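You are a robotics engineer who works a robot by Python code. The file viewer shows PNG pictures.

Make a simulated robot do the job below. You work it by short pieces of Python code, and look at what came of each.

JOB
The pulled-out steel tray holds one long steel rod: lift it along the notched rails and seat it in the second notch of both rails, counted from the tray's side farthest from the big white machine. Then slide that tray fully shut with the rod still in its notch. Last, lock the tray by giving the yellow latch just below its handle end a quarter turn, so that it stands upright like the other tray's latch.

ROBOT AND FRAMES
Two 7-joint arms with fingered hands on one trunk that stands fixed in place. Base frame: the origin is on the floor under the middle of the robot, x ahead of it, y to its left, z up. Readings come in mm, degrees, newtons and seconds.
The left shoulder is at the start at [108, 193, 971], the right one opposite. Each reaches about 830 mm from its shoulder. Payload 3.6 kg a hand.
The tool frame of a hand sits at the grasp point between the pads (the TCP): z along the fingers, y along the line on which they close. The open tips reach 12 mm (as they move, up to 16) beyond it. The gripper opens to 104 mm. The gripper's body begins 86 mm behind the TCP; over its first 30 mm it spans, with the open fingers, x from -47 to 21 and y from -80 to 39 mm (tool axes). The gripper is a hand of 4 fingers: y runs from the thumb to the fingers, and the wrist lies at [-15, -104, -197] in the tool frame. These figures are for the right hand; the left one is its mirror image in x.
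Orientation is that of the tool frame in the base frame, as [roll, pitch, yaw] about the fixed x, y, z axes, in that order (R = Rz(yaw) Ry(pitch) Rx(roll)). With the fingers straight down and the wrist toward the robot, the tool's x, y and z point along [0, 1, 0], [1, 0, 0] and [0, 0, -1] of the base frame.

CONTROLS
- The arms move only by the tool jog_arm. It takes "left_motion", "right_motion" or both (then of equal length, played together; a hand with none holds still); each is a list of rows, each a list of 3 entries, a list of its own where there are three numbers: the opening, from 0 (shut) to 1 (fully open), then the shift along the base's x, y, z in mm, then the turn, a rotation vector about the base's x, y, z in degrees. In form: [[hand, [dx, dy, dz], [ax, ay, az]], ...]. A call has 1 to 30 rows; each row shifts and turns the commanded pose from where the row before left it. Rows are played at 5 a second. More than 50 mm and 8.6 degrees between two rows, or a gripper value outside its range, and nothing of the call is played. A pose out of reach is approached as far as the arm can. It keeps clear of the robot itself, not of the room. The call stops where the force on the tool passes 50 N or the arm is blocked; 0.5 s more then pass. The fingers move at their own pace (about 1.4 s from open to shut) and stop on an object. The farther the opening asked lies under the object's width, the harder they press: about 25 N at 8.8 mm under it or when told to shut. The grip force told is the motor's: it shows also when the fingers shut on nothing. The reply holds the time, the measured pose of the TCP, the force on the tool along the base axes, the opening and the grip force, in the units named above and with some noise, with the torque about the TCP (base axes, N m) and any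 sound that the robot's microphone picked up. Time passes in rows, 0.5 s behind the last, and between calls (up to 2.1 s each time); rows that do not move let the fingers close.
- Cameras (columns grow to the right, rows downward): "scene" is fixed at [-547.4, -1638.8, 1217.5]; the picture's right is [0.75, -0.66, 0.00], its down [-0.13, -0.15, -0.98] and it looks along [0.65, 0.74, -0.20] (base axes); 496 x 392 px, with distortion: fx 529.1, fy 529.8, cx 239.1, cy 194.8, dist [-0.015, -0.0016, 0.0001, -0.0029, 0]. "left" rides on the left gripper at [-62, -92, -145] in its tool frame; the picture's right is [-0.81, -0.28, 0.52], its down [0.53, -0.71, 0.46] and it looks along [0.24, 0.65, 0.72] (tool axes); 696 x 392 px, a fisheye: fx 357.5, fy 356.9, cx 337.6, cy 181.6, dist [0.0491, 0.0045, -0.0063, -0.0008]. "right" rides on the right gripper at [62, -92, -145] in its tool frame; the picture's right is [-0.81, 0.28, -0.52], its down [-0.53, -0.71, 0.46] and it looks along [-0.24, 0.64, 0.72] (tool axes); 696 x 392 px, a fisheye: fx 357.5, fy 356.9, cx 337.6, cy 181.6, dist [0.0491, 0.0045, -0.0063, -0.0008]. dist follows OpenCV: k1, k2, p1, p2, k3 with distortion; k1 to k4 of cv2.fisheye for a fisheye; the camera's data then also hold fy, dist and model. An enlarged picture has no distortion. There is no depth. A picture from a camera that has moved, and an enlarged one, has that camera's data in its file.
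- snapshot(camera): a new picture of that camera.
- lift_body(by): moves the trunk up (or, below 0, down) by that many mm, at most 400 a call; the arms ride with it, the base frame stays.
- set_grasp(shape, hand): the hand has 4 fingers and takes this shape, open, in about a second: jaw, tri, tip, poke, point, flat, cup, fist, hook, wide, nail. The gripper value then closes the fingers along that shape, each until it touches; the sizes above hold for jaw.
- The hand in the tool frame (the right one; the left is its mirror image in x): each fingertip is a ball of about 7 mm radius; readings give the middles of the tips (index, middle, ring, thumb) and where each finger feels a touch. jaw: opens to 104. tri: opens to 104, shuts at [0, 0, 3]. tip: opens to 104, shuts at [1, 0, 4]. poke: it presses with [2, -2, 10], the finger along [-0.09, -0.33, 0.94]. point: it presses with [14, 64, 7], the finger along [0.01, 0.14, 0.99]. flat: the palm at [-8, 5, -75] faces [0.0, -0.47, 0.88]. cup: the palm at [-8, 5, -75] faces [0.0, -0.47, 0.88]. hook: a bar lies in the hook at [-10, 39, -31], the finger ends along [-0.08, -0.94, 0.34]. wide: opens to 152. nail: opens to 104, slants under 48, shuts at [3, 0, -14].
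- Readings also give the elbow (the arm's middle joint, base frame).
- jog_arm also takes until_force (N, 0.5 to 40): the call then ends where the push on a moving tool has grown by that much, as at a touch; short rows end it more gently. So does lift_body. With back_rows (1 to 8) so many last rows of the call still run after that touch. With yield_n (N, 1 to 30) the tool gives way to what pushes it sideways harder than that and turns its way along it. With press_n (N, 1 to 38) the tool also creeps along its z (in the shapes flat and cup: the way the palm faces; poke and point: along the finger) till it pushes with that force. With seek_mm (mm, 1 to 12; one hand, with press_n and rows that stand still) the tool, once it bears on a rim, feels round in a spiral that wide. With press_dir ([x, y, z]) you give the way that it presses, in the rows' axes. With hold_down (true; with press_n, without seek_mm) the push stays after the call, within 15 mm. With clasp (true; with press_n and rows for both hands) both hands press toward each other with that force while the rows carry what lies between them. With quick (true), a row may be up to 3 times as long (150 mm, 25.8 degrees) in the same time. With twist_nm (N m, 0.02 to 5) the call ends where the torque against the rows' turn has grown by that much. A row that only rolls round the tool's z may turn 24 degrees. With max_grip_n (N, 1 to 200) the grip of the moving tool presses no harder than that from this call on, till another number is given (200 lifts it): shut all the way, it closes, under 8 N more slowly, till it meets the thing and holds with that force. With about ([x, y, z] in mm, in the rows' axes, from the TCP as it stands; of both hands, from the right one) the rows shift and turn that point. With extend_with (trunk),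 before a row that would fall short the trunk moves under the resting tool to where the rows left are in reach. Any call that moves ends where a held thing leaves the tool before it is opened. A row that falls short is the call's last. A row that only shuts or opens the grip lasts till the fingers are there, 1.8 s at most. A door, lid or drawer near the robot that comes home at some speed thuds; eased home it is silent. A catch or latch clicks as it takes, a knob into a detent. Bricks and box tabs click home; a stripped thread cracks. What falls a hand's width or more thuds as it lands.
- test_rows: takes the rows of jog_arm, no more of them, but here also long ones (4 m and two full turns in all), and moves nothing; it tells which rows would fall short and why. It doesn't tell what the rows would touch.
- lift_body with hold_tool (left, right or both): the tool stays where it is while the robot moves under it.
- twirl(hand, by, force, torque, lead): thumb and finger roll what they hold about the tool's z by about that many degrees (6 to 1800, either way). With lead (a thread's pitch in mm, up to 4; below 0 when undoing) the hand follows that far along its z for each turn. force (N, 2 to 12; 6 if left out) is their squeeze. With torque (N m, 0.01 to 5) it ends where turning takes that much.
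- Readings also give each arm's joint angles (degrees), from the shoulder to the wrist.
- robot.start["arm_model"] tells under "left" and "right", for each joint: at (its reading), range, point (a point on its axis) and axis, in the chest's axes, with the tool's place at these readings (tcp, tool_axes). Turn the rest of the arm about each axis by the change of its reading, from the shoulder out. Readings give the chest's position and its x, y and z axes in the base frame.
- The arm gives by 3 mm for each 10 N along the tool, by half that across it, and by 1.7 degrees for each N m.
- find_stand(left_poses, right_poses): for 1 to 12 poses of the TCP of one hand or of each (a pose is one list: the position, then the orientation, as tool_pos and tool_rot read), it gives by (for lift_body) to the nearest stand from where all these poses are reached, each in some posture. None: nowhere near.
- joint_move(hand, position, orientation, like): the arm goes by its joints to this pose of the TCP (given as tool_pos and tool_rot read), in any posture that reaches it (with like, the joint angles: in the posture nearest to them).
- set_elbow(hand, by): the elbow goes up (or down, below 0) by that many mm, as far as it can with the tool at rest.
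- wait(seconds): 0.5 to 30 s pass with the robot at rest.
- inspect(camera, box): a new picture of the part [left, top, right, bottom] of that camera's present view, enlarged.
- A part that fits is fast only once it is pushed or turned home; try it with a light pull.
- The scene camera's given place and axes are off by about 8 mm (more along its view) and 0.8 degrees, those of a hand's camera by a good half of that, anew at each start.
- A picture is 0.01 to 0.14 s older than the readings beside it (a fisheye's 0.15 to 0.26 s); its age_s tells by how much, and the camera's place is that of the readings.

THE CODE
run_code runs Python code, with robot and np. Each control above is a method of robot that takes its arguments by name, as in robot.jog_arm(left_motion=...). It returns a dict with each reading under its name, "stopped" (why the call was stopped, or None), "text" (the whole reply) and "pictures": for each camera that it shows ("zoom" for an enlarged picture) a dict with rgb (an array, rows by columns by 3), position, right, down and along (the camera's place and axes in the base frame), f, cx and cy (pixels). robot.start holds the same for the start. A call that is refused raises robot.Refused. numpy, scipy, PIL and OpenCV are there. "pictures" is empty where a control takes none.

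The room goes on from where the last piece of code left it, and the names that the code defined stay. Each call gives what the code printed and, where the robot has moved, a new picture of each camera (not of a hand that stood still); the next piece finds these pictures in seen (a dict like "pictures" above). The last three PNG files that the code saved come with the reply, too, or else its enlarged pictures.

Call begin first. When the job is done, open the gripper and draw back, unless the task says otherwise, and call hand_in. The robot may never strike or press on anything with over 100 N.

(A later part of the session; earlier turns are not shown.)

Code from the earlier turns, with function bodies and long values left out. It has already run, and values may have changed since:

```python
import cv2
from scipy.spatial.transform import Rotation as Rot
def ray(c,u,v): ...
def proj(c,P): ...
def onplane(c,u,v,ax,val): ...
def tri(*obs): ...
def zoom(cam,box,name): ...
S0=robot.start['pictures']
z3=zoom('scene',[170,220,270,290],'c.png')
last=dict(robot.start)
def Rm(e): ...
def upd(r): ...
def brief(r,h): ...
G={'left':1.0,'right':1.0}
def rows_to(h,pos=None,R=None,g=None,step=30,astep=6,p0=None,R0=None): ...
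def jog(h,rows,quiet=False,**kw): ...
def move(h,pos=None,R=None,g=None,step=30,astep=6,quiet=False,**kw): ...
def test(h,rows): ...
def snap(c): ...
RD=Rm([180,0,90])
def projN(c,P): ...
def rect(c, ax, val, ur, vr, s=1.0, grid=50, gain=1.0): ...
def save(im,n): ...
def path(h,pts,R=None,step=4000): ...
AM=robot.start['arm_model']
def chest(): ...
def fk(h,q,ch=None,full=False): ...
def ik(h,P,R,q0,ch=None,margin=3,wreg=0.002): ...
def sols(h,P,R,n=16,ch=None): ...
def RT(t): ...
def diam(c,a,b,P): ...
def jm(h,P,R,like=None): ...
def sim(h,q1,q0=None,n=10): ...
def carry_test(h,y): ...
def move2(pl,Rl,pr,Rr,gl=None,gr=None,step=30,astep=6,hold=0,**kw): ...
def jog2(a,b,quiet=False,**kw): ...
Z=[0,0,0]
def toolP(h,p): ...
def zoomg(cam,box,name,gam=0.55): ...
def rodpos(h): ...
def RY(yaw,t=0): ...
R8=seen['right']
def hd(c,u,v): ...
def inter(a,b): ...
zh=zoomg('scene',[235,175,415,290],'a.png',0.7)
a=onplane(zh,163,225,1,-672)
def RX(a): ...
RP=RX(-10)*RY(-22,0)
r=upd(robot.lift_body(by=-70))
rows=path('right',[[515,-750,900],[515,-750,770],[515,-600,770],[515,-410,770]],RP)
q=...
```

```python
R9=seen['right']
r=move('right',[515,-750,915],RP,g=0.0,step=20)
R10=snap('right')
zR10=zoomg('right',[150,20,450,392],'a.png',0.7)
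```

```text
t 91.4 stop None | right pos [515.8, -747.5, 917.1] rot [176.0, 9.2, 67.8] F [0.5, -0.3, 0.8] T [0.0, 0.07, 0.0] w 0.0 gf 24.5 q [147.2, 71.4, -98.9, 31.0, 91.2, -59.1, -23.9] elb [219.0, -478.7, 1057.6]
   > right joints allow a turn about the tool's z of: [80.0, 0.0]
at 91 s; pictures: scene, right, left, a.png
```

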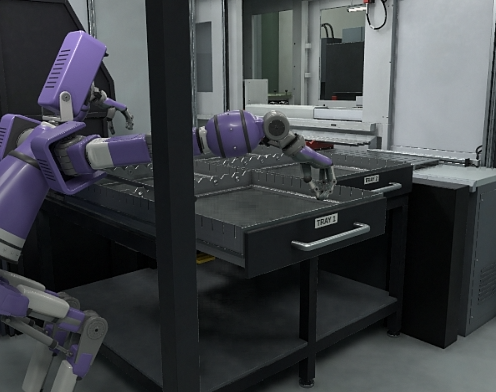

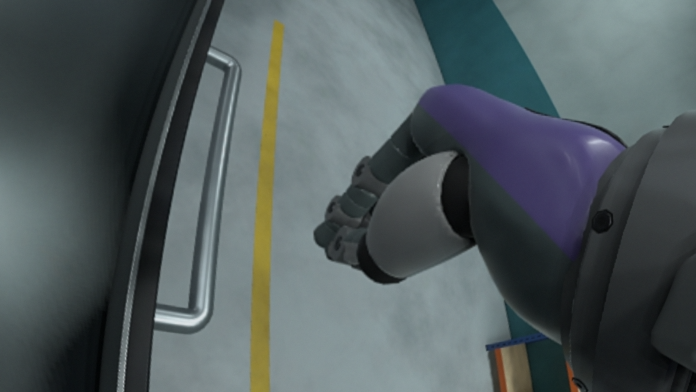

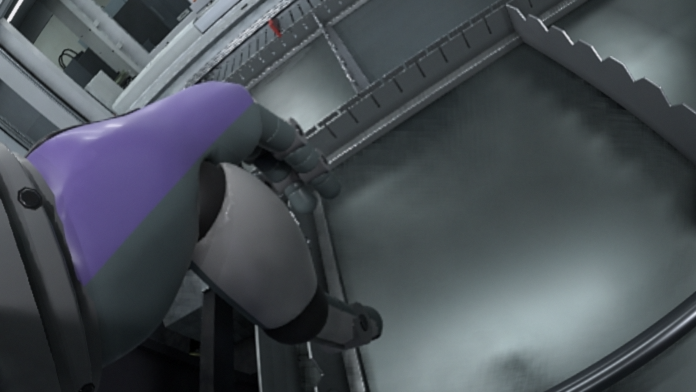

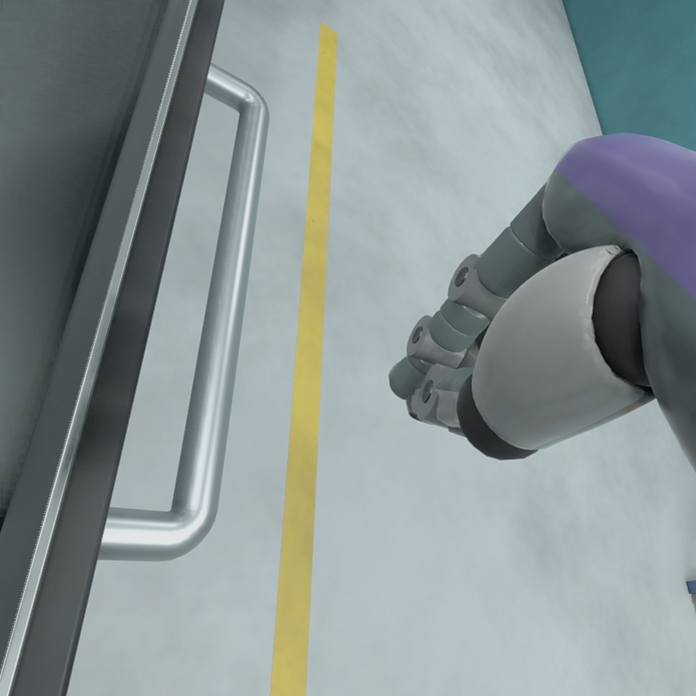

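```python
zs=zoomg('scene',[270,140,380,260],'a.png',0.7)
im=zs['rgb'].copy();im=(255*(im/255.)**.7).astype(np.uint8)
for t in last['right_fingertips']:
    p=proj(zs,toolP('right',t));cv2.circle(im,tuple(int(x) for x in p),2,(255,0,0),-1)
save(im,'a.png')
print(tri((zR10,190,534),(zh,198,234)),tri((zR10,253,103),(zh,365,182)))
for z in (770,780,790): print(onplane(zR10,190,534,2,z),onplane(zR10,253,103,2,z), onplane(zR10,100,560,2,845))
print(diam(zR10,(178,480),(218,485),[520,-720,780]))
```

```text
(array([ 494.4, -729. ,  792.4]), [4.4, 4.4]) (array([ 766.1, -730.7,  791.4]), [9.5, 9.5])
[ 494.6 -734.   770. ] [ 778.1 -732.1  770. ] [ 474.8 -681.1  845. ]
[ 493.  -730.3  780. ] [ 766.2 -728.5  780. ] [ 474.8 -681.1  845. ]
[ 491.5 -726.6  790. ] [ 754.3 -724.8  790. ] [ 474.8 -681.1  845. ]
17.21993104488161
at 91 s; pictures: a.png
```

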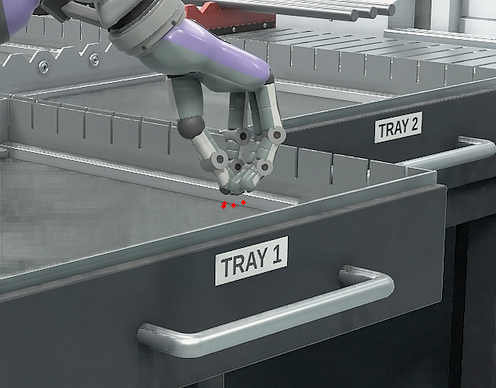

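```python
RP2=RX(-6)*RY(-12,0)
rows=path('right',[[500,-722,900],[500,-722,818],[500,-550,818],[500,-370,818]],RP2)
t=test('right',rows)
if 'every row' in t['text']:
    r=move('right',[500,-722,900],RP2,g=0.0,step=15)
    r=move('right',[500,-722,818],RP2,g=0.0,step=10,until_force=4)
zs=zoomg('scene',[250,130,380,260],'a.png',0.7)
```

```text
every row is in reach
right fingertips at the last pose, as now bent (base frame): [[503.0, -367.0, 812.0], [499.0, -384.0, 815.0], [497.0, -400.0, 820.0], [498.0, -374.0, 816.0]]
t 92.4 stop None | right pos [498.8, -724.3, 898.5] rot [178.6, 5.9, 77.5] F [2.0, 0.2, -0.4] T [0.01, -0.01, 0.0] w 0.0 gf 25.0 q [145.2, 76.2, -96.0, 36.5, 97.2, -64.1, -32.1] elb [193.5, -489.6, 1047.1]
   > right joints allow a turn about the tool's z of: [100.0, 0.0]
t 96.2 stop None | right pos [498.5, -721.4, 819.1] rot [178.6, 5.9, 78.0] F [0.7, -0.1, -0.1] T [0.0, 0.04, -0.01] w 0.0 gf 25.0 q [130.3, 79.3, -95.7, 41.4, 106.7, -52.5, -33.0] elb [183.7, -492.6, 1016.2]
   > right joints allow a turn about the tool's z of: [100.0, -10.0]
at 96 s; pictures: scene, right, a.png
```

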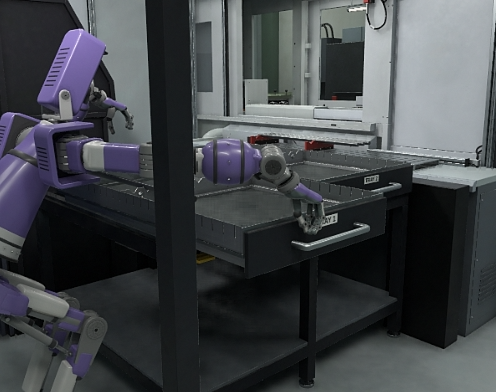

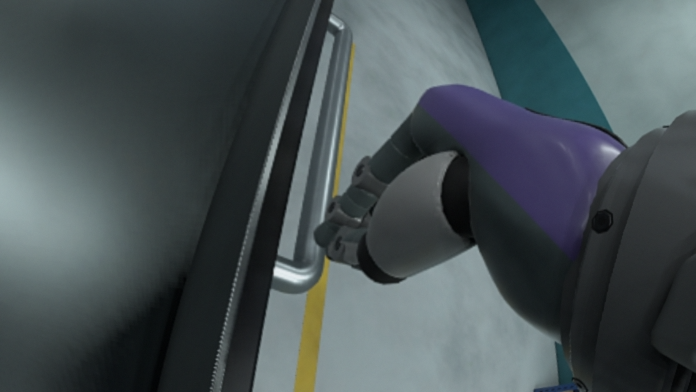

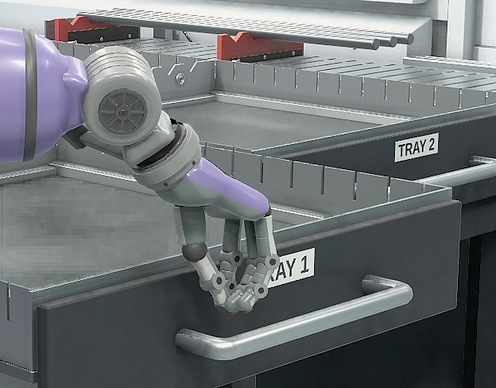

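```python
for i in range(4):
    r=jog('right',[[0.0,[0,5,0],Z]]*4,until_force=25,quiet=True)
    print(r['stopped'],r['right_tool_pos'],r['right_ft_force'],r['right_wrist_torque'],r.get('right_touch'),[l for l in r['text'].split('\n') if 'sound' in l])
    if r['stopped']:break
zs=zoomg('scene',[230,130,380,260],'a.png',0.7)
```

```text
None [498.9, -700.0, 818.3] [-0.3, 0.7, 0.1] [-0.03, 0.04, -0.05] None []
None [498.3, -686.6, 820.1] [0.8, -10.5, 2.7] [0.21, -0.02, -0.07] [[12.3, 12.4, -19.7], None, None, [7.0, -12.2, -19.8]] []
None [497.1, -666.0, 818.8] [0.3, -12.5, 0.4] [0.26, 0.0, -0.14] [[12.3, 12.7, -19.0], None, None, [8.0, -11.8, -19.5]] []
None [498.1, -645.9, 820.2] [2.3, -11.5, 1.5] [0.2, 0.02, -0.15] [[14.5, 13.2, -20.4], None, None, [7.8, -11.8, -19.8]] []
at 101 s; pictures: scene, right, a.png
```

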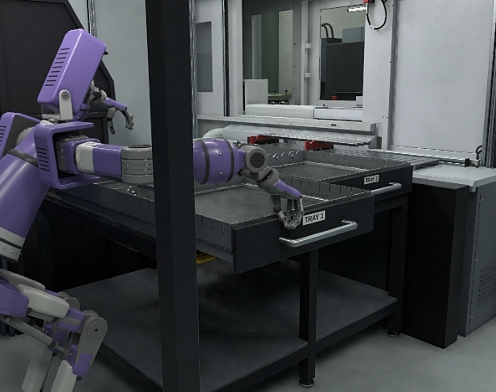

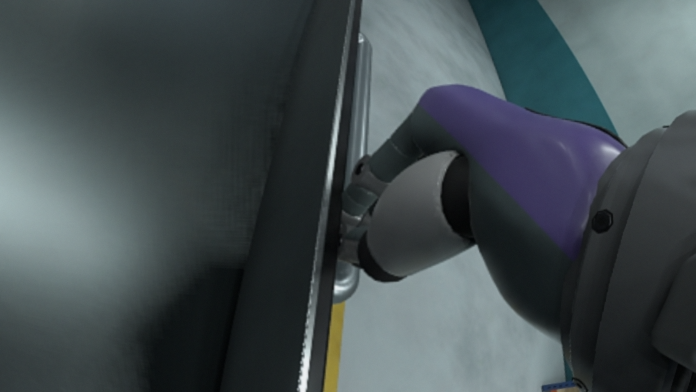

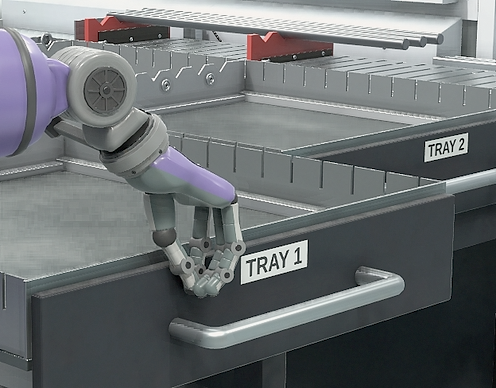

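```python
for i in range(2):
    r=jog('right',[[0.0,[0,5,0],Z]]*20,until_force=14)
    if r['stopped']:break
zs=zoomg('scene',[170,130,420,320],'a.png',0.7)
```

```text
t 105.8 stop None | right pos [498.5, -545.6, 819.9] rot [179.1, 5.5, 77.6] F [-1.2, -12.6, 1.7] T [0.2, -0.05, -0.16] w 0.0 gf 25.0 q [128.1, 94.0, -91.3, 97.1, 73.0, -54.8, 19.0] elb [105.0, -507.7, 1014.8]
   > right joints allow a turn about the tool's z of: [170.0, -100.0]
t 110.2 stop None | right pos [498.6, -446.7, 818.2] rot [179.1, 5.5, 77.6] F [-2.1, -12.2, 0.5] T [0.22, -0.05, -0.1] w 0.0 gf 25.2 q [125.3, 91.6, -88.6, 114.6, 61.6, -62.4, 40.7] elb [118.5, -505.8, 1017.6]
   > right joints allow a turn about the tool's z of: [140.0, -190.0]
at 110 s; pictures: scene, right, a.png
```

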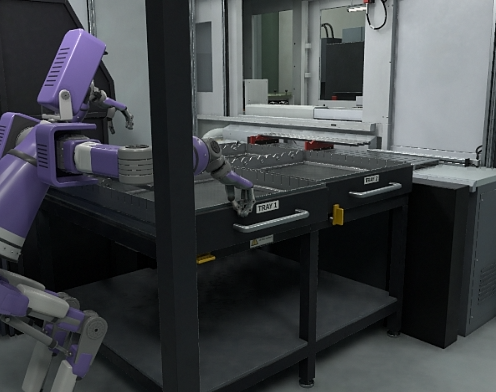

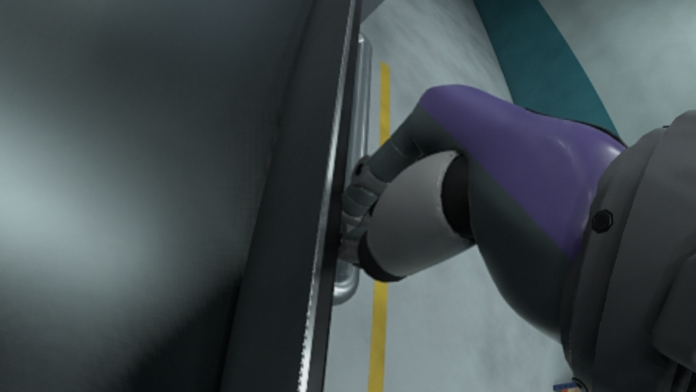

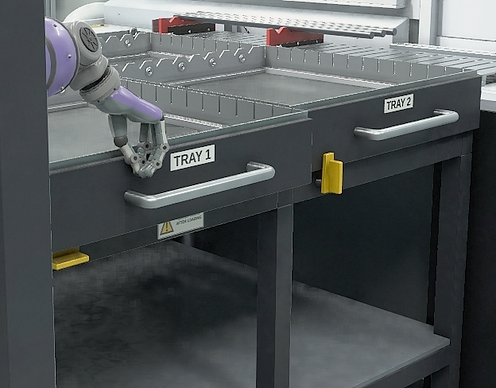

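```python
zl2=zoomg('scene',[318,190,362,234],'a.png',0.7)
zl1=zoomg('scene',[180,236,224,280],'b.png',0.7)
zoomg('scene',[240,222,284,258],'c.png',0.8)
```

```text
at 110 s; pictures: a.png, b.png, c.png
```

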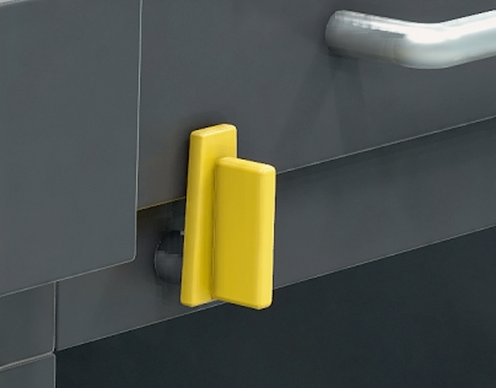

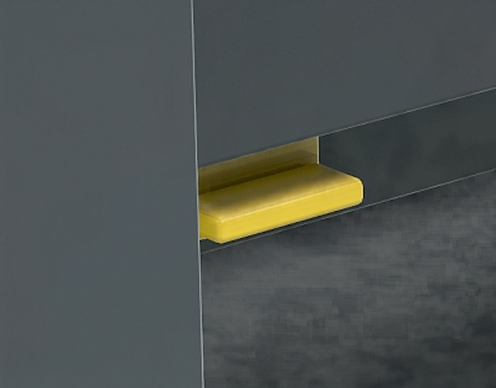

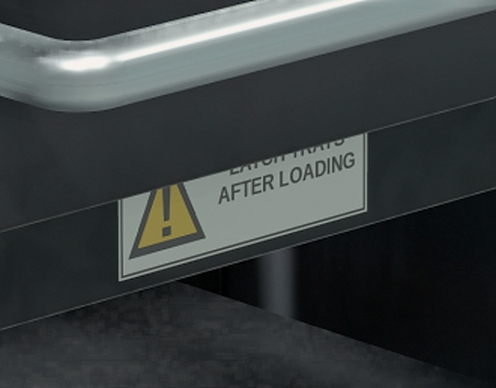

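```python
def say(r): return [l for l in r['text'].split('\n') if not l.startswith(('left','right','time','chest','trunk travel'))]
for i in range(10):
    r=jog('right',[[0.0,[0,2.5,0],Z]]*6,until_force=12,quiet=True)
    print(r['stopped'],r['right_tool_pos'],r['right_ft_force'],r['right_wrist_torque'],say(r))
    if r['stopped'] or r['right_ft_force'][1]<-22:break
zs=zoomg('scene',[170,130,420,320],'a.png',0.7)
zs=zoomg('scene',[280,170,360,240],'b.png',0.7)
```

```text
None [498.9, -433.2, 818.6] [-0.5, -12.6, 1.5] [0.21, 0.01, -0.16] []
None [498.1, -417.0, 817.9] [-1.4, -13.7, 2.5] [0.28, -0.05, -0.17] []
None [498.4, -402.3, 819.9] [-2.8, -12.1, 1.1] [0.22, -0.05, -0.15] []
None [499.4, -392.8, 819.5] [-3.0, -22.8, 1.6] [0.42, -0.12, -0.25] ['heard: thud']
at 117 s; pictures: scene, right, a.png, b.png
```

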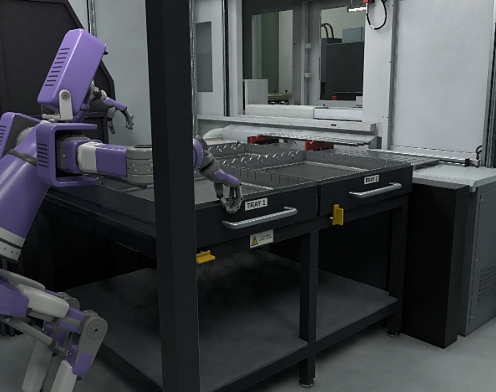

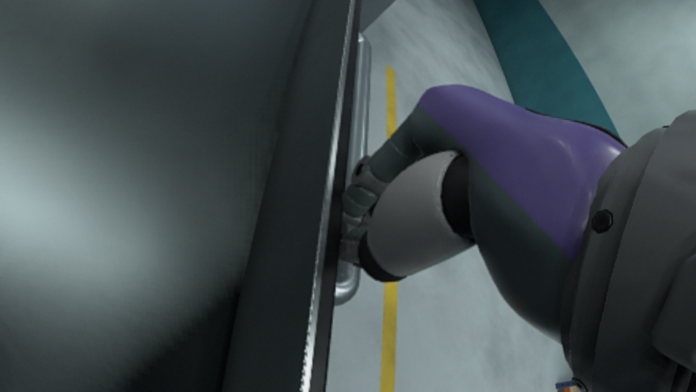

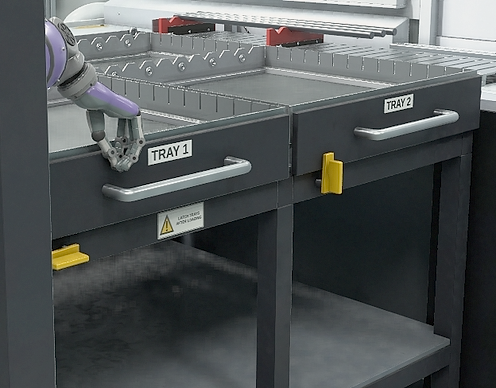

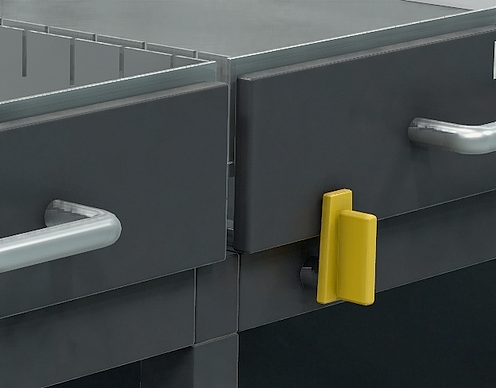

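```python
r=jog('right',[[0.0,[0,1,0],Z]]*3+[[0.0,Z,Z]]*3,until_force=10,quiet=True)
print(r['stopped'],r['right_tool_pos'],r['right_ft_force'],r.get('right_mean force'),say(r))
zs2=zoomg('scene',[280,170,360,240],'b.png',0.7)
r=jog('right',[[0.0,[0,-4,0],Z]]*6+[[0.0,[0,-5,15],Z]]*7)
zs3=zoomg('scene',[280,170,360,240],'c.png',0.7)
print(np.abs(zs['rgb'].astype(float)-zs2['rgb']).mean(),np.abs(zs['rgb'].astype(float)-zs3['rgb']).mean())
def shift(a,b,box):
    x0,y0,x1,y1=box
    A=a['rgb'][y0:y1,x0:x1].mean(2).astype(np.float32);B=b['rgb'][y0:y1,x0:x1].mean(2).astype(np.float32)
    return cv2.phaseCorrelate(A,B,cv2.createHanningWindow(A.shape[::-1],cv2.CV_32F))
print(shift(zs,zs2,(0,170,160,290)),shift(zs,zs3,(0,170,160,290)))
```

```text
None [498.9, -392.3, 819.5] [-0.4, -30.4, 1.6] [-0.62, -29.12, 2.01] []
t 121.2 stop None | right pos [498.8, -437.1, 923.3] rot [179.1, 5.7, 78.3] F [-0.5, 0.2, -1.0] T [0.03, -0.01, 0.01] w 0.0 gf 25.1 q [130.6, 87.9, -73.9, 112.5, 71.5, -79.9, 33.7] elb [135.3, -504.2, 1024.6]
   > right joints allow a turn about the tool's z of: [140.0, -140.0]
1.8637484757787386 1.1955956933821084
((0.004071655463022239, -0.00534465618492419), 0.9615256959199905) ((0.0019987548426740886, -0.1268091306600425), 0.9353056189417839)
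at 121 s; pictures: scene, right, b.png, c.png
```

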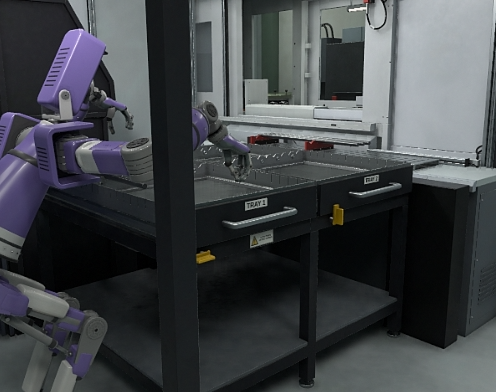

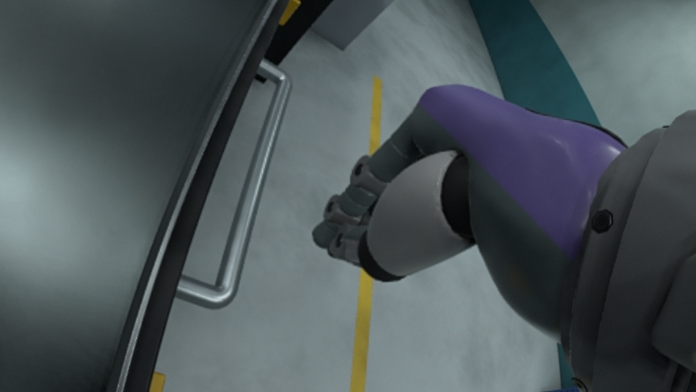

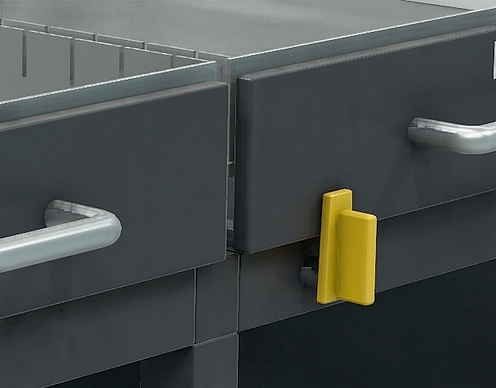

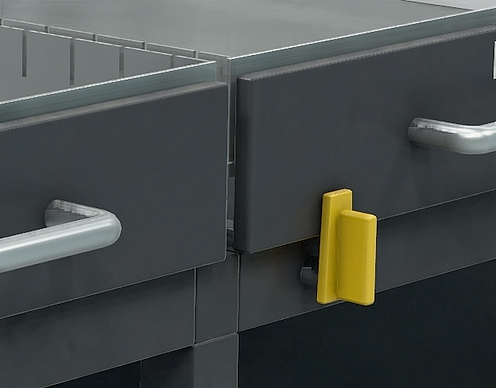

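```python
r=move('right',[440,-560,900],RD,g=0.0,step=20)
A1=snap('right');print(proj(A1,[400,-410,700]))
p=proj(A1,[400,-410,700]);zA1=zoomg('right',[max(0,int(p[0])-70),int(p[1])-70,max(0,int(p[0])-70)+140,int(p[1])+70],'a.png',0.8)
zl1=zoomg('scene',[180,236,224,280],'b.png',0.7)
```

```text
t 123.0 stop None | right pos [442.6, -563.0, 900.1] rot [179.6, 0.0, 89.8] F [-0.1, -0.2, 0.8] T [-0.01, 0.0, -0.01] w 0.0 gf 24.3 q [126.6, 101.0, -75.0, 91.9, 96.3, -67.7, -9.3] elb [65.4, -504.0, 1023.8]
   > right joints allow a turn about the tool's z of: [100.0, -80.0]
[ 68.1 264.5]
at 123 s; pictures: scene, right, a.png, b.png
```

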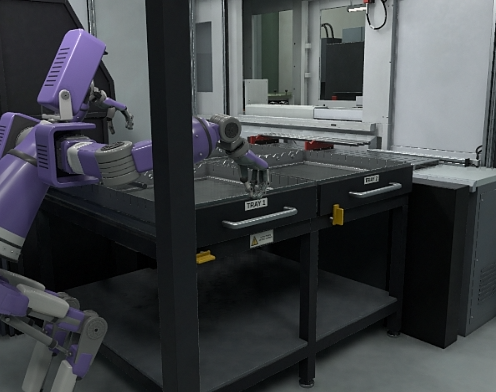

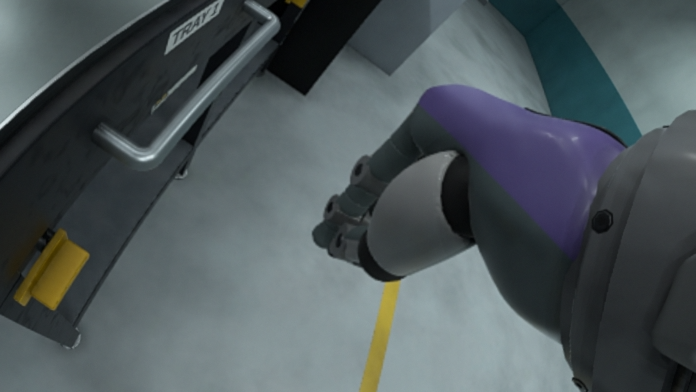

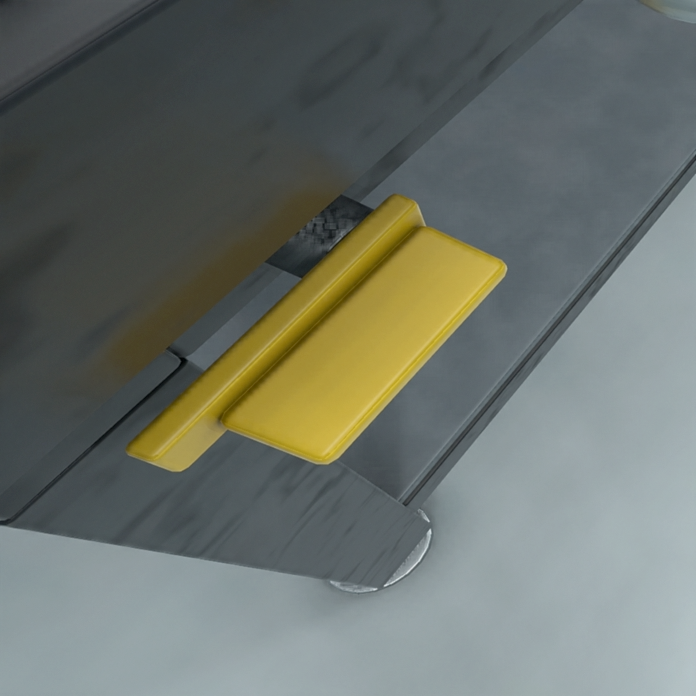

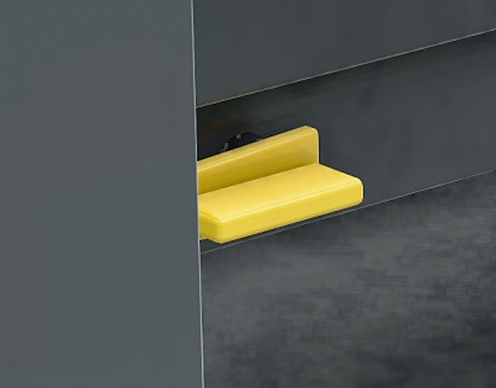

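```python
rows=rows_to('right',[450,-580,760],RX(15)*RT(25),step=15,astep=4)
t=test('right',rows)
if 'every row' in t['text']:
    r=jog('right',rows,until_force=6)
    A2=snap('right');p=proj(A2,[390,-405,695]);print(p)
    x0=max(0,int(p[0])-80);y0=min(392-160,max(0,int(p[1])-80))
    zA2=zoomg('right',[x0,y0,x0+160,y0+160],'a.png',0.8)
```

```text
every row is in reach
right fingertips at the last pose, as now bent (base frame): [[452.0, -570.0, 760.0], [452.0, -588.0, 756.0], [452.0, -605.0, 755.0], [450.0, -580.0, 761.0]]
t 128.9 stop None | right pos [449.2, -576.8, 759.8] rot [155.3, -14.6, 90.2] F [0.8, -0.9, -0.1] T [0.0, 0.01, 0.0] w 0.0 gf 24.8 q [151.1, 110.1, -127.2, 84.1, 144.7, -30.7, -56.2] elb [26.5, -491.8, 966.2]
   > right joints allow a turn about the tool's z of: [20.0, -30.0]
[-10.9 285.7]
at 129 s; pictures: scene, right, a.png
```

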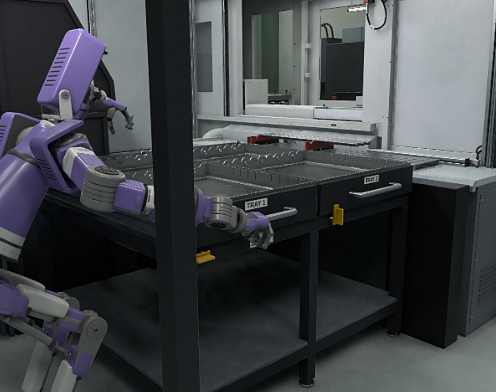

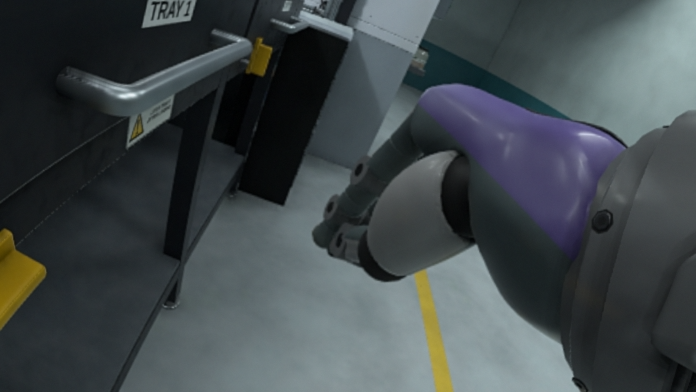

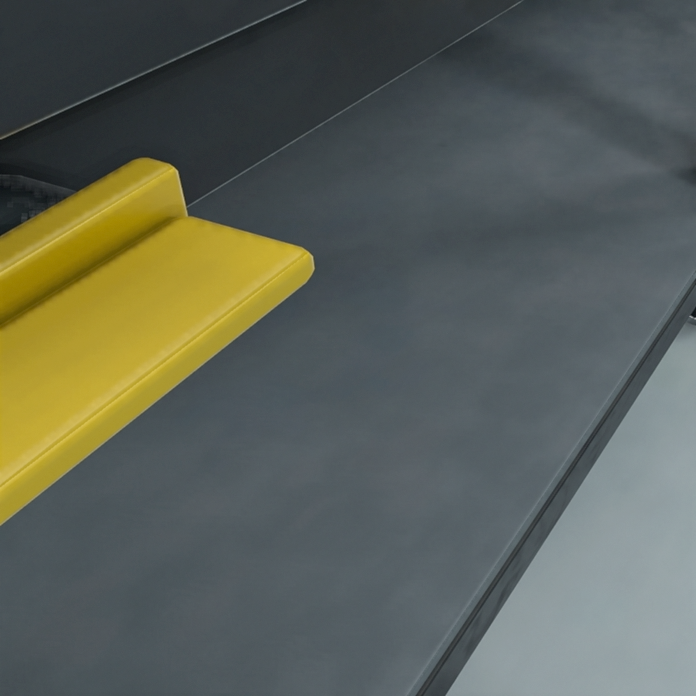

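```python
rows=rows_to('right',[375,-580,750],RX(15)*RT(22),step=15,astep=4)
t=test('right',rows)
if 'every row' in t['text']:
    r=jog('right',rows,until_force=6)
    A3=snap('right');p=proj(A3,[390,-405,695]);print(p)
    x0=max(0,int(p[0])-90);y0=min(392-180,max(0,int(p[1])-90))
    zA3=zoomg('right',[x0,y0,x0+180,y0+180],'a.png',0.8)
```

```text
every row is in reach
right fingertips at the last pose, as now bent (base frame): [[378.0, -573.0, 750.0], [378.0, -591.0, 746.0], [377.0, -608.0, 745.0], [376.0, -583.0, 751.0]]
t 132.3 stop None | right pos [374.5, -581.2, 751.0] rot [157.9, -15.3, 89.6] F [0.1, -0.7, -0.4] T [0.0, -0.01, 0.0] w 0.0 gf 24.5 q [144.9, 120.2, -120.1, 88.2, 141.1, -37.3, -56.7] elb [-26.7, -476.8, 962.8]
   > right joints allow a turn about the tool's z of: [30.0, -50.0]
[ 61.6 199.8]
at 132 s; pictures: scene, right, a.png
```

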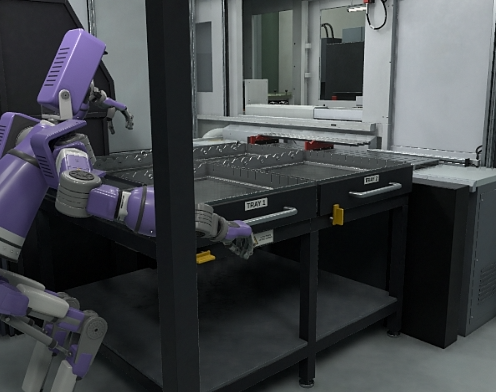

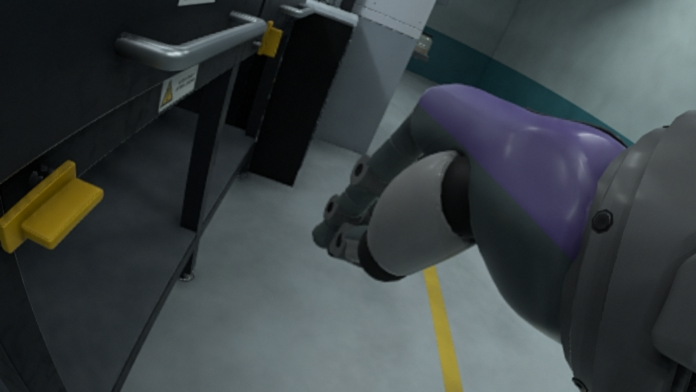

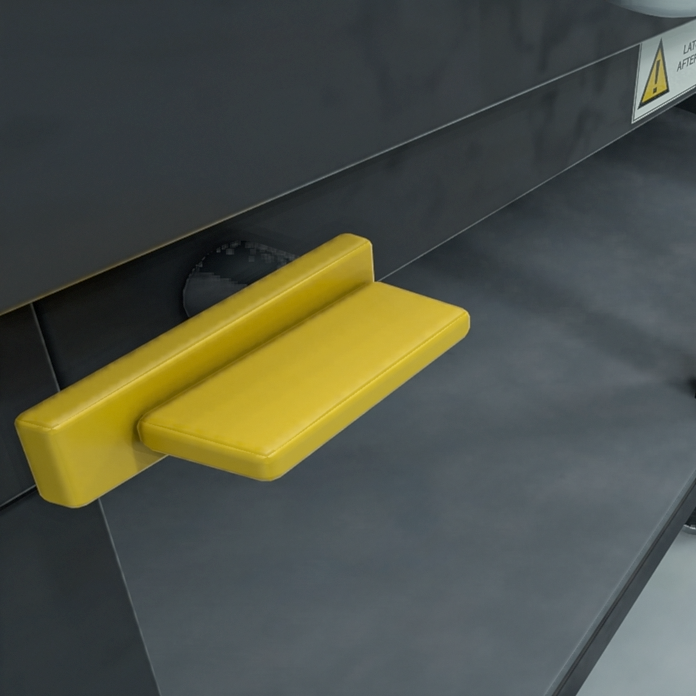

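```python
print('rib top out +x',tri((zA1,505,265),(zA2,311,252),(zA3,467,311)))
print('rib top out -x',tri((zA1,328,459),(zA3,268,458)))
print('rib top in +x',tri((zA1,425,227),(zA2,187,216),(zA3,376,281)))
print('plate top out +x',tri((zA1,415,202),(zA2,176,168),(zA3,370,240)))
print('plate top out -x',tri((zA1,153,459),(zA3,48,430)))
print('plate top in -x',tri((zA1,128,450),(zA3,17,418)))
print('plate bot out -x',tri((zA1,180,470),(zA3,78,507)))
ims=[rect(zA3,1,y,(0,320,460),(2,740,660),5,grid=10,gain=g) for y,g in ((-362,2.2),(-392,1.2),(-424,1.2))]
save(np.vstack(ims),'a.png')
save(rect(zA1,2,697,(0,320,460),(1,-350,-440),5,grid=10,gain=1.8),'b.png')
save(np.hstack([rect(zl2,1,y,(0,980,1120),(2,800,660),3.5,grid=10,gain=2) for y in (-362,-392)]),'c.png')
```

```text
rib top out +x (array([ 422.1, -418.6,  688.7]), [1.3, 1.9, 0.7])
rib top out -x (array([ 359.8, -418.2,  688.3]), [0.0, 0.0])
rib top in +x (array([ 422.2, -393.8,  689. ]), [1.2, 1.9, 0.7])
plate top out +x (array([ 425.2, -390.2,  699.4]), [1.5, 1.9, 0.5])
plate top out -x (array([ 347.1, -389.7,  696.1]), [0.1, 0.1])
plate top in -x (array([ 347. , -384.5,  697.1]), [0.1, 0.1])
plate bot out -x (array([ 347. , -389.6,  673.7]), [0.5, 0.5])
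at 132 s; pictures: a.png, b.png, c.png
```

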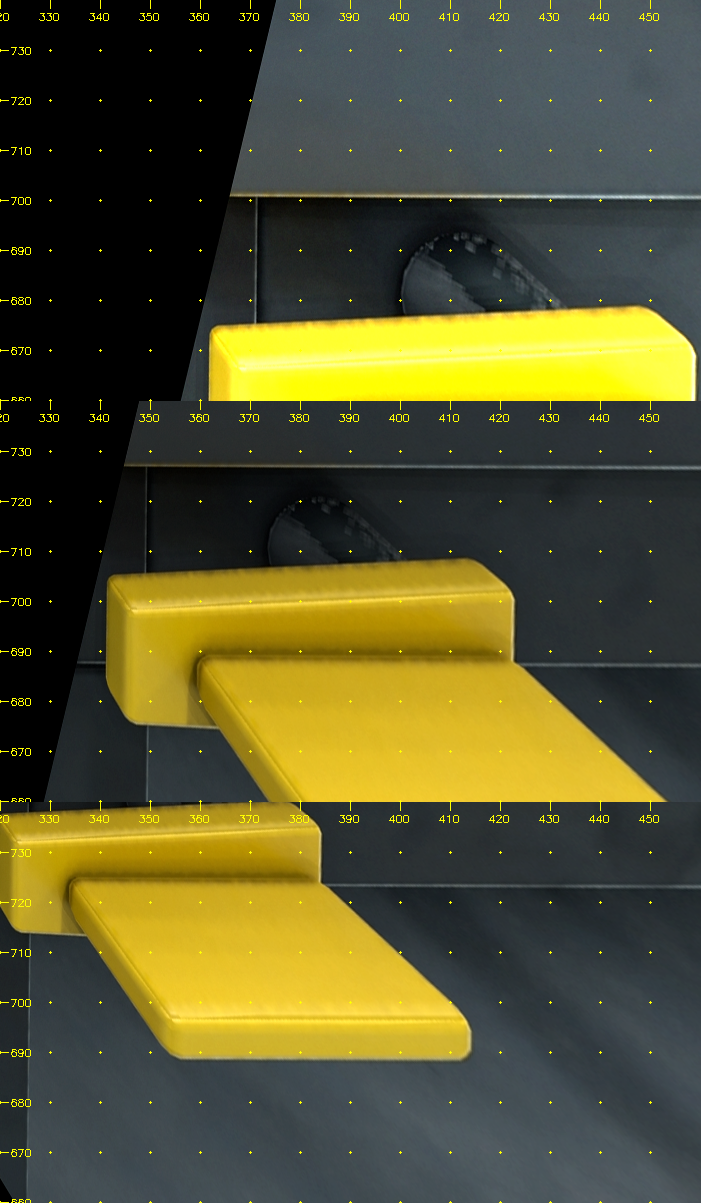

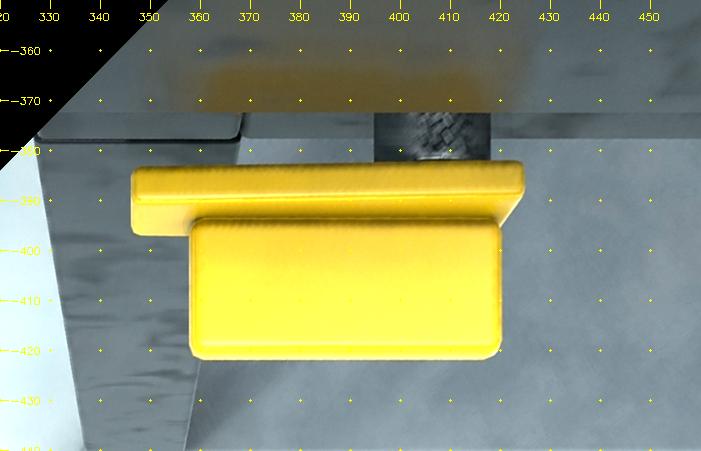

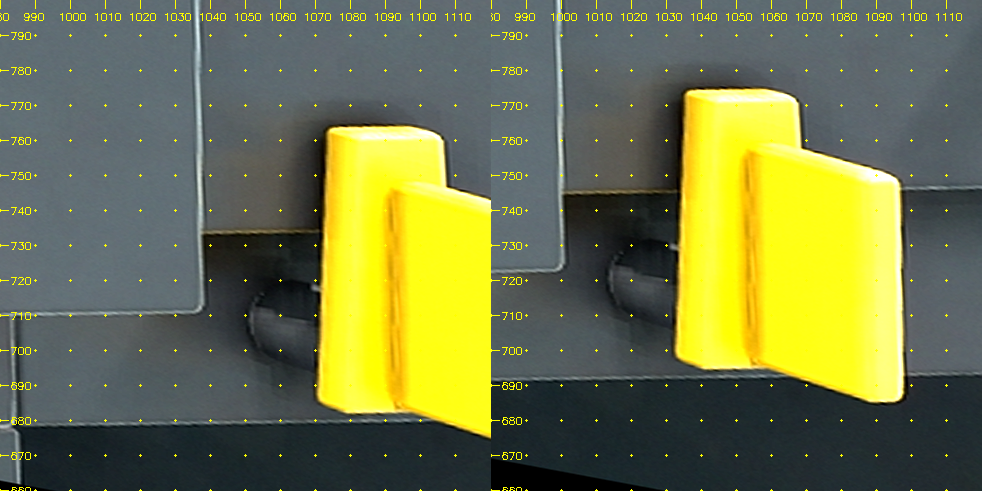

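```python
PIV=np.array([408.5,-408.5,685.])
def Ry(a): return Rot.from_rotvec([0,a,0],degrees=True)
def chest_at(hh):
    H=[0,100,180];x=np.polyval(np.polyfit(H,[92.8,71.1,56.6],2),hh);z=np.polyval(np.polyfit(H,[984.3,1079.3,1158.8],1),hh)
    p=39.45-0.05*hh
    return np.array([x,0,z]),Ry(p).as_matrix()
def lpose(phi,a,rad=16):
    return PIV+Ry(a).apply([-rad,0,0]),Ry(a)*RY(phi,90)
rg=np.array(AM['right']['range'])
for hh in (40,-40,-120):
    ch=chest_at(hh)
    for phi in (25,40):
        q=np.array(last['right_joint angles']);out=[]
        q=np.array([20,60,-20,80,100,-80,0.])
        for a in (90,60,30,0):
            P,R=lpose(phi,a);q,e=ik('right',P,R,q,ch,wreg=0.03)
            pts=fk('right',q,ch,True)[2]
            print(hh,phi,a,q,'err',round(e,1),'marg',round(np.minimum(q-rg[:,0],rg[:,1]-q).min()),'elb',pts[3],'wr',pts[5])
print(last['trunk travel left (down, up)'])
```

```text
40 25 90 [  0.5  54.8  37.9 108.6  89.  -58.9  -2.4] err 0.0 marg 35 elb [  18.6 -457.8  864.2] wr [ 304.  -505.5  873.4]
40 25 60 [  7.7  26.1  46.6 108.3  98.6 -57.7 -40.6] err 0.0 marg 36 elb [ -17.6 -348.7  765.1] wr [ 223.8 -505.5  795.9]
40 25 30 [ 19.9  10.3  54.1  92.2 119.8 -72.4 -80.7] err 0.0 marg 33 elb [  24.5 -271.9  716.5] wr [ 193.1 -505.5  688.7]
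40 25 0 [  34.6   10.7   58.3   61.7  134.6  -99.5 -108.5] err 0.0 marg 16 elb [ 100.1 -274.8  707.9] wr [ 220.1 -505.4  580.5]
40 40 90 [  8.8  51.1  35.3  96.9 102.4 -66.5 -10.1] err 0.0 marg 47 elb [  32.7 -445.9  838.4] wr [ 304.  -546.8  842.4]
40 40 60 [ 14.7  29.   45.8  94.4 109.8 -70.4 -43.2] err 0.0 marg 45 elb [  16.6 -362.   760. ] wr [ 239.3 -546.8  769.1]
40 40 30 [ 24.7  19.   51.   77.9 124.8 -85.1 -77.1] err 0.0 marg 30 elb [  54.  -315.4  725.6] wr [ 219.9 -546.8  673.2]
40 40 0 [  39.    22.8   48.7   44.8  137.  -111.2 -107.1] err 0.1 marg 4 elb [ 126.6 -333.5  731.7] wr [ 251.1 -546.7  580.6]
-40 25 90 [ -4.3  57.2  55.2 115.8  94.6 -66.    4.2] err 0.0 marg 28 elb [  22.8 -467.9  815.9] wr [ 304.  -505.5  873.4]
-40 25 60 [  6.2  30.1  56.1 118.5 100.6 -59.8 -27.9] err 0.0 marg 25 elb [ -17.8 -370.1  711.8] wr [ 223.8 -505.5  795.9]
-40 25 30 [ 19.6  11.2  59.1 107.2 119.8 -68.7 -66.5] err 0.0 marg 34 elb [  19.5 -277.7  646.5] wr [ 193.1 -505.5  688.7]
-40 25 0 [ 34.2   5.7  62.3  85.2 136.2 -89.9 -93.9] err 0.0 marg 25 elb [  92.3 -249.5  624.6] wr [ 220.1 -505.5  580.5]
-40 40 90 [  2.9  54.9  50.2 105.5 107.3 -70.   -1.5] err 0.0 marg 39 elb [  31.8 -460.8  794.2] wr [ 304.  -546.8  842.4]
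-40 40 60 [ 13.1  32.2  54.1 105.9 112.3 -70.5 -30.8] err 0.0 marg 38 elb [  13.1 -378.9  702.4] wr [ 239.3 -546.8  769.1]
-40 40 30 [ 24.4  18.5  57.   94.5 125.8 -81.1 -62.9] err 0.0 marg 34 elb [  48.4 -314.6  651.5] wr [ 219.9 -546.8  673.2]
-40 40 0 [  36.2   16.1   56.2   73.3  139.9 -100.   -89.9] err 0.0 marg 15 elb [ 107.1 -302.4  638.4] wr [ 251.1 -546.8  580.5]
-120 25 90 [ -7.   59.6  73.2 119.1 102.2 -74.3   9.7] err 0.0 marg 25 elb [  37.3 -475.9  764.9] wr [ 304.  -505.5  873.4]
-120 25 60 [  6.   34.9  68.7 125.  105.1 -63.5 -16.4] err 0.0 marg 19 elb [  -6.4 -393.4  660.9] wr [ 223.8 -505.5  795.9]
-120 25 30 [ 22.3  13.8  67.1 118.4 119.2 -67.8 -51.1] err 0.0 marg 26 elb [  32. -293.  576.] wr [ 193.1 -505.5  688.7]
-120 25 0 [ 37.5   4.1  68.  102.1 135.6 -83.  -79.4] err 0.0 marg 27 elb [ 106.2 -241.7  545.4] wr [ 220.1 -505.5  580.5]
-120 40 90 [ -1.1  57.8  66.8 110.3 113.2 -75.7   6.2] err 0.0 marg 34 elb [  41.8 -470.9  746. ] wr [ 304.  -546.8  842.4]
-120 40 60 [ 13.   36.4  64.6 113.6 116.1 -72.2 -19.1] err 0.0 marg 30 elb [  22.2 -398.8  647.6] wr [ 239.3 -546.8  769.1]
-120 40 30 [ 27.1  20.   64.6 106.6 126.5 -78.9 -48.4] err 0.0 marg 36 elb [  60.4 -324.1  579.6] wr [ 219.9 -546.8  673.2]
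-120 40 0 [ 39.6  13.3  63.8  91.4 139.8 -93.  -74.4] err 0.0 marg 22 elb [ 120.4 -289.7  555.8] wr [ 251.1 -546.8  580.5]
[-244.0, 292.0]
at 132 s; pictures: none, as the robot has not moved
```

```python
r=move('right',[450,-560,920],RT(10),step=20)
r=move('right',[500,-470,1080],RT(20),step=20)
r=move('left',[540,300,1180],RT(20),step=25)
q1,e=ik('right',np.array([500,-470,1080.]),RT(40),np.array([40,70,10,100,90,-70,0.]),wreg=0.02);print(q1,e)
sim('right',q1)
```

```text
t 134.7 stop None | right pos [449.4, -558.7, 919.7] rot [170.2, 0.1, 89.8] F [-0.3, 0.2, 0.3] T [0.0, 0.01, -0.02] w 0.0 gf 24.7 q [114.4, 106.7, -66.5, 96.2, 103.0, -54.6, -11.1] elb [40.3, -499.0, 1039.9]
   > right joints allow a turn about the tool's z of: [100.0, -90.0]
t 137.1 stop None | right pos [498.9, -471.2, 1079.3] rot [160.1, 0.0, 90.1] F [-0.1, 0.1, 1.4] T [0.03, -0.03, 0.04] w 0.0 gf 25.1 q [119.4, 89.7, -39.6, 99.2, 87.6, -76.0, 9.5] elb [119.1, -504.4, 1032.6]
   > right joints allow a turn about the tool's z of: [70.0, -80.0]
t 139.0 stop None | left pos [539.7, 302.2, 1180.6] rot [159.9, 0.0, 90.1] F [-0.2, 0.0, -0.1] T [-0.03, -0.01, 0.0] w 61.7 gf 0.0 q [140.0, 54.7, -40.3, 98.7, 67.5, -103.7, 30.5] elb [284.5, 437.6, 1083.0]
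   > left joints allow a turn about the tool's z of: [90.0, -50.0]
[ 22.6  73.7  60.  112.9  77.1 -61.1   9.9] 0.015231673272208108
0.0 tcp [ 499.2 -471.2 1080.7] elb [ 118.7 -505.2 1037.1] wr [ 333.5 -486.6 1230.3]
0.1 tcp [ 509.6 -456.3 1084.9] elb [ 127.1 -504.6 1034.6] wr [ 339.5 -475.1 1229. ]
0.2 tcp [ 518.3 -443.  1087. ] elb [ 134.4 -504.1 1029.3] wr [ 344.1 -466.3 1225.3]
0.3 tcp [ 525.  -432.4 1087.5] elb [ 139.8 -503.6 1021.6] wr [ 346.6 -460.5 1219.5]
0.4 tcp [ 529.4 -425.3 1086.9] elb [ 142.8 -503.1 1012. ] wr [ 347.  -457.7 1212.2]
0.5 tcp [ 531.4 -422.3 1085.5] elb [ 143.1 -502.7 1001.1] wr [ 344.8 -457.8 1203.7]
0.6 tcp [ 530.8 -423.8 1083.7] elb [ 140.1 -502.3  989.5] wr [ 340.  -460.5 1194.6]
0.7 tcp [ 527.4 -429.8 1081.7] elb [ 133.8 -501.9  978.1] wr [ 332.4 -465.3 1185.5]
0.8 tcp [ 521.3 -439.9 1080.1] elb [ 124.2 -501.3  967.6] wr [ 322.  -471.5 1176.8]
0.9 tcp [ 512.1 -453.7 1079.4] elb [ 111.5 -500.7  958.8] wr [ 308.8 -478.4 1169.4]
1.0 tcp [ 500. -470. 1080.] elb [  95.9 -499.7  952.6] wr [ 293.2 -485.  1163.9]
at 139 s; pictures: scene, right, left
```

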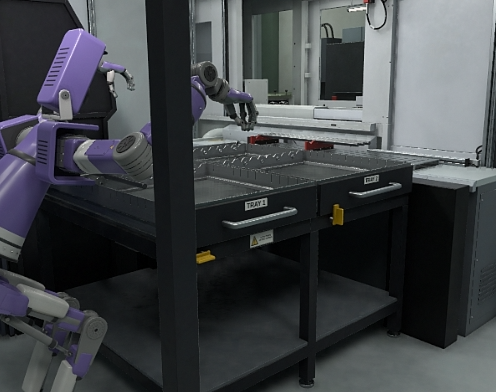

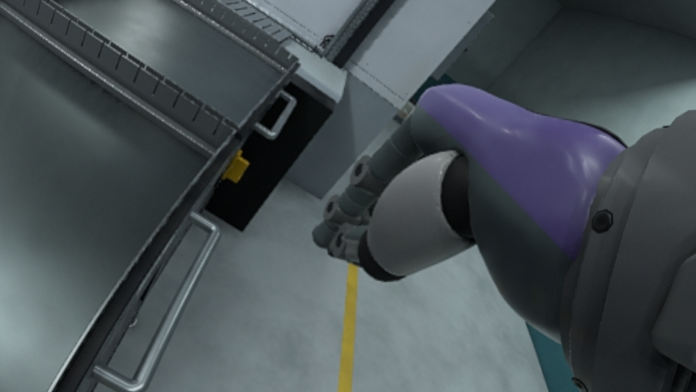

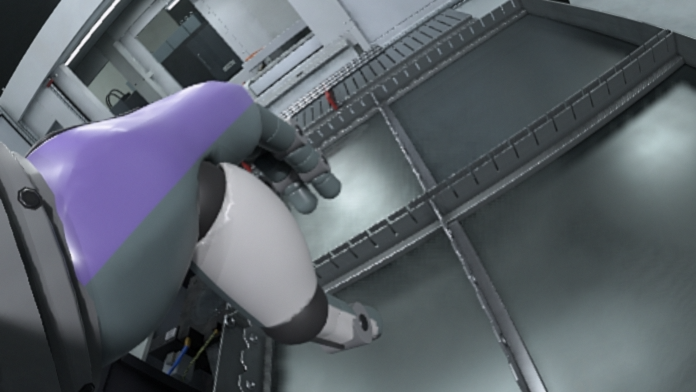

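```python
jm('right',[500,-470,1080],RT(40),q1)
zoomg('scene',[30,140,160,230],'a.png',0.6)
r=upd(robot.lift_body(by=-70));brief(r,'right');brief(r,'left');print(chest()[0])
r=upd(robot.set_grasp(shape='tri',hand='right'));G['right']=1.0;print(r['right_fingertips'])
PHI=30
Ps,Rs=lpose(PHI,0)
pre=Ps-Rs.apply([0,0,70])
def seq(h,poses,step=4000,astep=180,g=None):
    p=np.array(last[h+'_tool_pos']);R0=Rm(last[h+'_tool_rot']);rows=[]
    for P,R in poses:
        rows+=rows_to(h,P,R,g=g,p0=p,R0=R0,step=step,astep=astep);p=np.array(P,float);R0=R
    return rows
way=[([440,-540,900],RY(5,50)),([380,-530,760],RY(15,70)),([340,-500,685],Rs),(pre,Rs)]
test('right',seq('right',way+[(Ps,Rs)]+[lpose(PHI,a) for a in (15,30,45,60,75,90,100)]))
print(pre,Ps)
```

```text
t 141.1 stop None | right pos [499.8, -470.0, 1079.8] rot [140.0, -0.1, 90.0] F [-0.2, 0.1, -1.0] T [0.03, -0.03, -0.01] w 0.0 gf 24.5 q [74.6, 128.3, -36.5, 112.7, 133.2, -8.8, -13.3] elb [4.4, -448.2, 1174.6]
t 142.6 stop None | right pos [498.3, -470.6, 1010.1] rot [140.0, -0.1, 89.9] F [0.0, 0.2, -0.1] T [-0.01, 0.02, -0.02] w 0.0 gf 25.4 q [98.7, 120.1, -42.8, 114.6, 104.5, -23.0, 7.9] elb [9.5, -471.1, 1033.1]
t 142.6 stop None | left pos [538.2, 300.0, 1110.0] rot [159.9, -0.2, 90.2] F [-0.2, 0.6, 0.4] T [-0.01, 0.02, 0.05] w 61.7 gf 0.1 q [136.9, 47.8, -24.5, 101.2, 60.1, -115.4, 27.3] elb [331.7, 415.1, 993.4]
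[101.4  -0.7 956.1]
[[7.9, 53.3, 5.4], [-9.6, 54.1, 5.2], [-25.2, -9.0, -52.4], [1.2, -54.7, 3.1]]
right hand would fall short: row 2, 3, 4, 5, 6, 7 (row 2: joint 1, 5 at its end (1 is at the shoulder); short by 47.0 mm and 8.0 degrees; another posture of the arm reaches the last pose; with extend_with the robot looks for a place from which the rows are in reach)
right fingertips at the last pose, as now bent (base frame): [[466.0, -398.0, 692.0], [465.0, -412.0, 682.0], [408.0, -455.0, 734.0], [355.0, -406.0, 708.0]]
[ 331.9 -443.5  685. ] [ 392.5 -408.5  685. ]
at 144 s; pictures: scene, right, left, a.png
```

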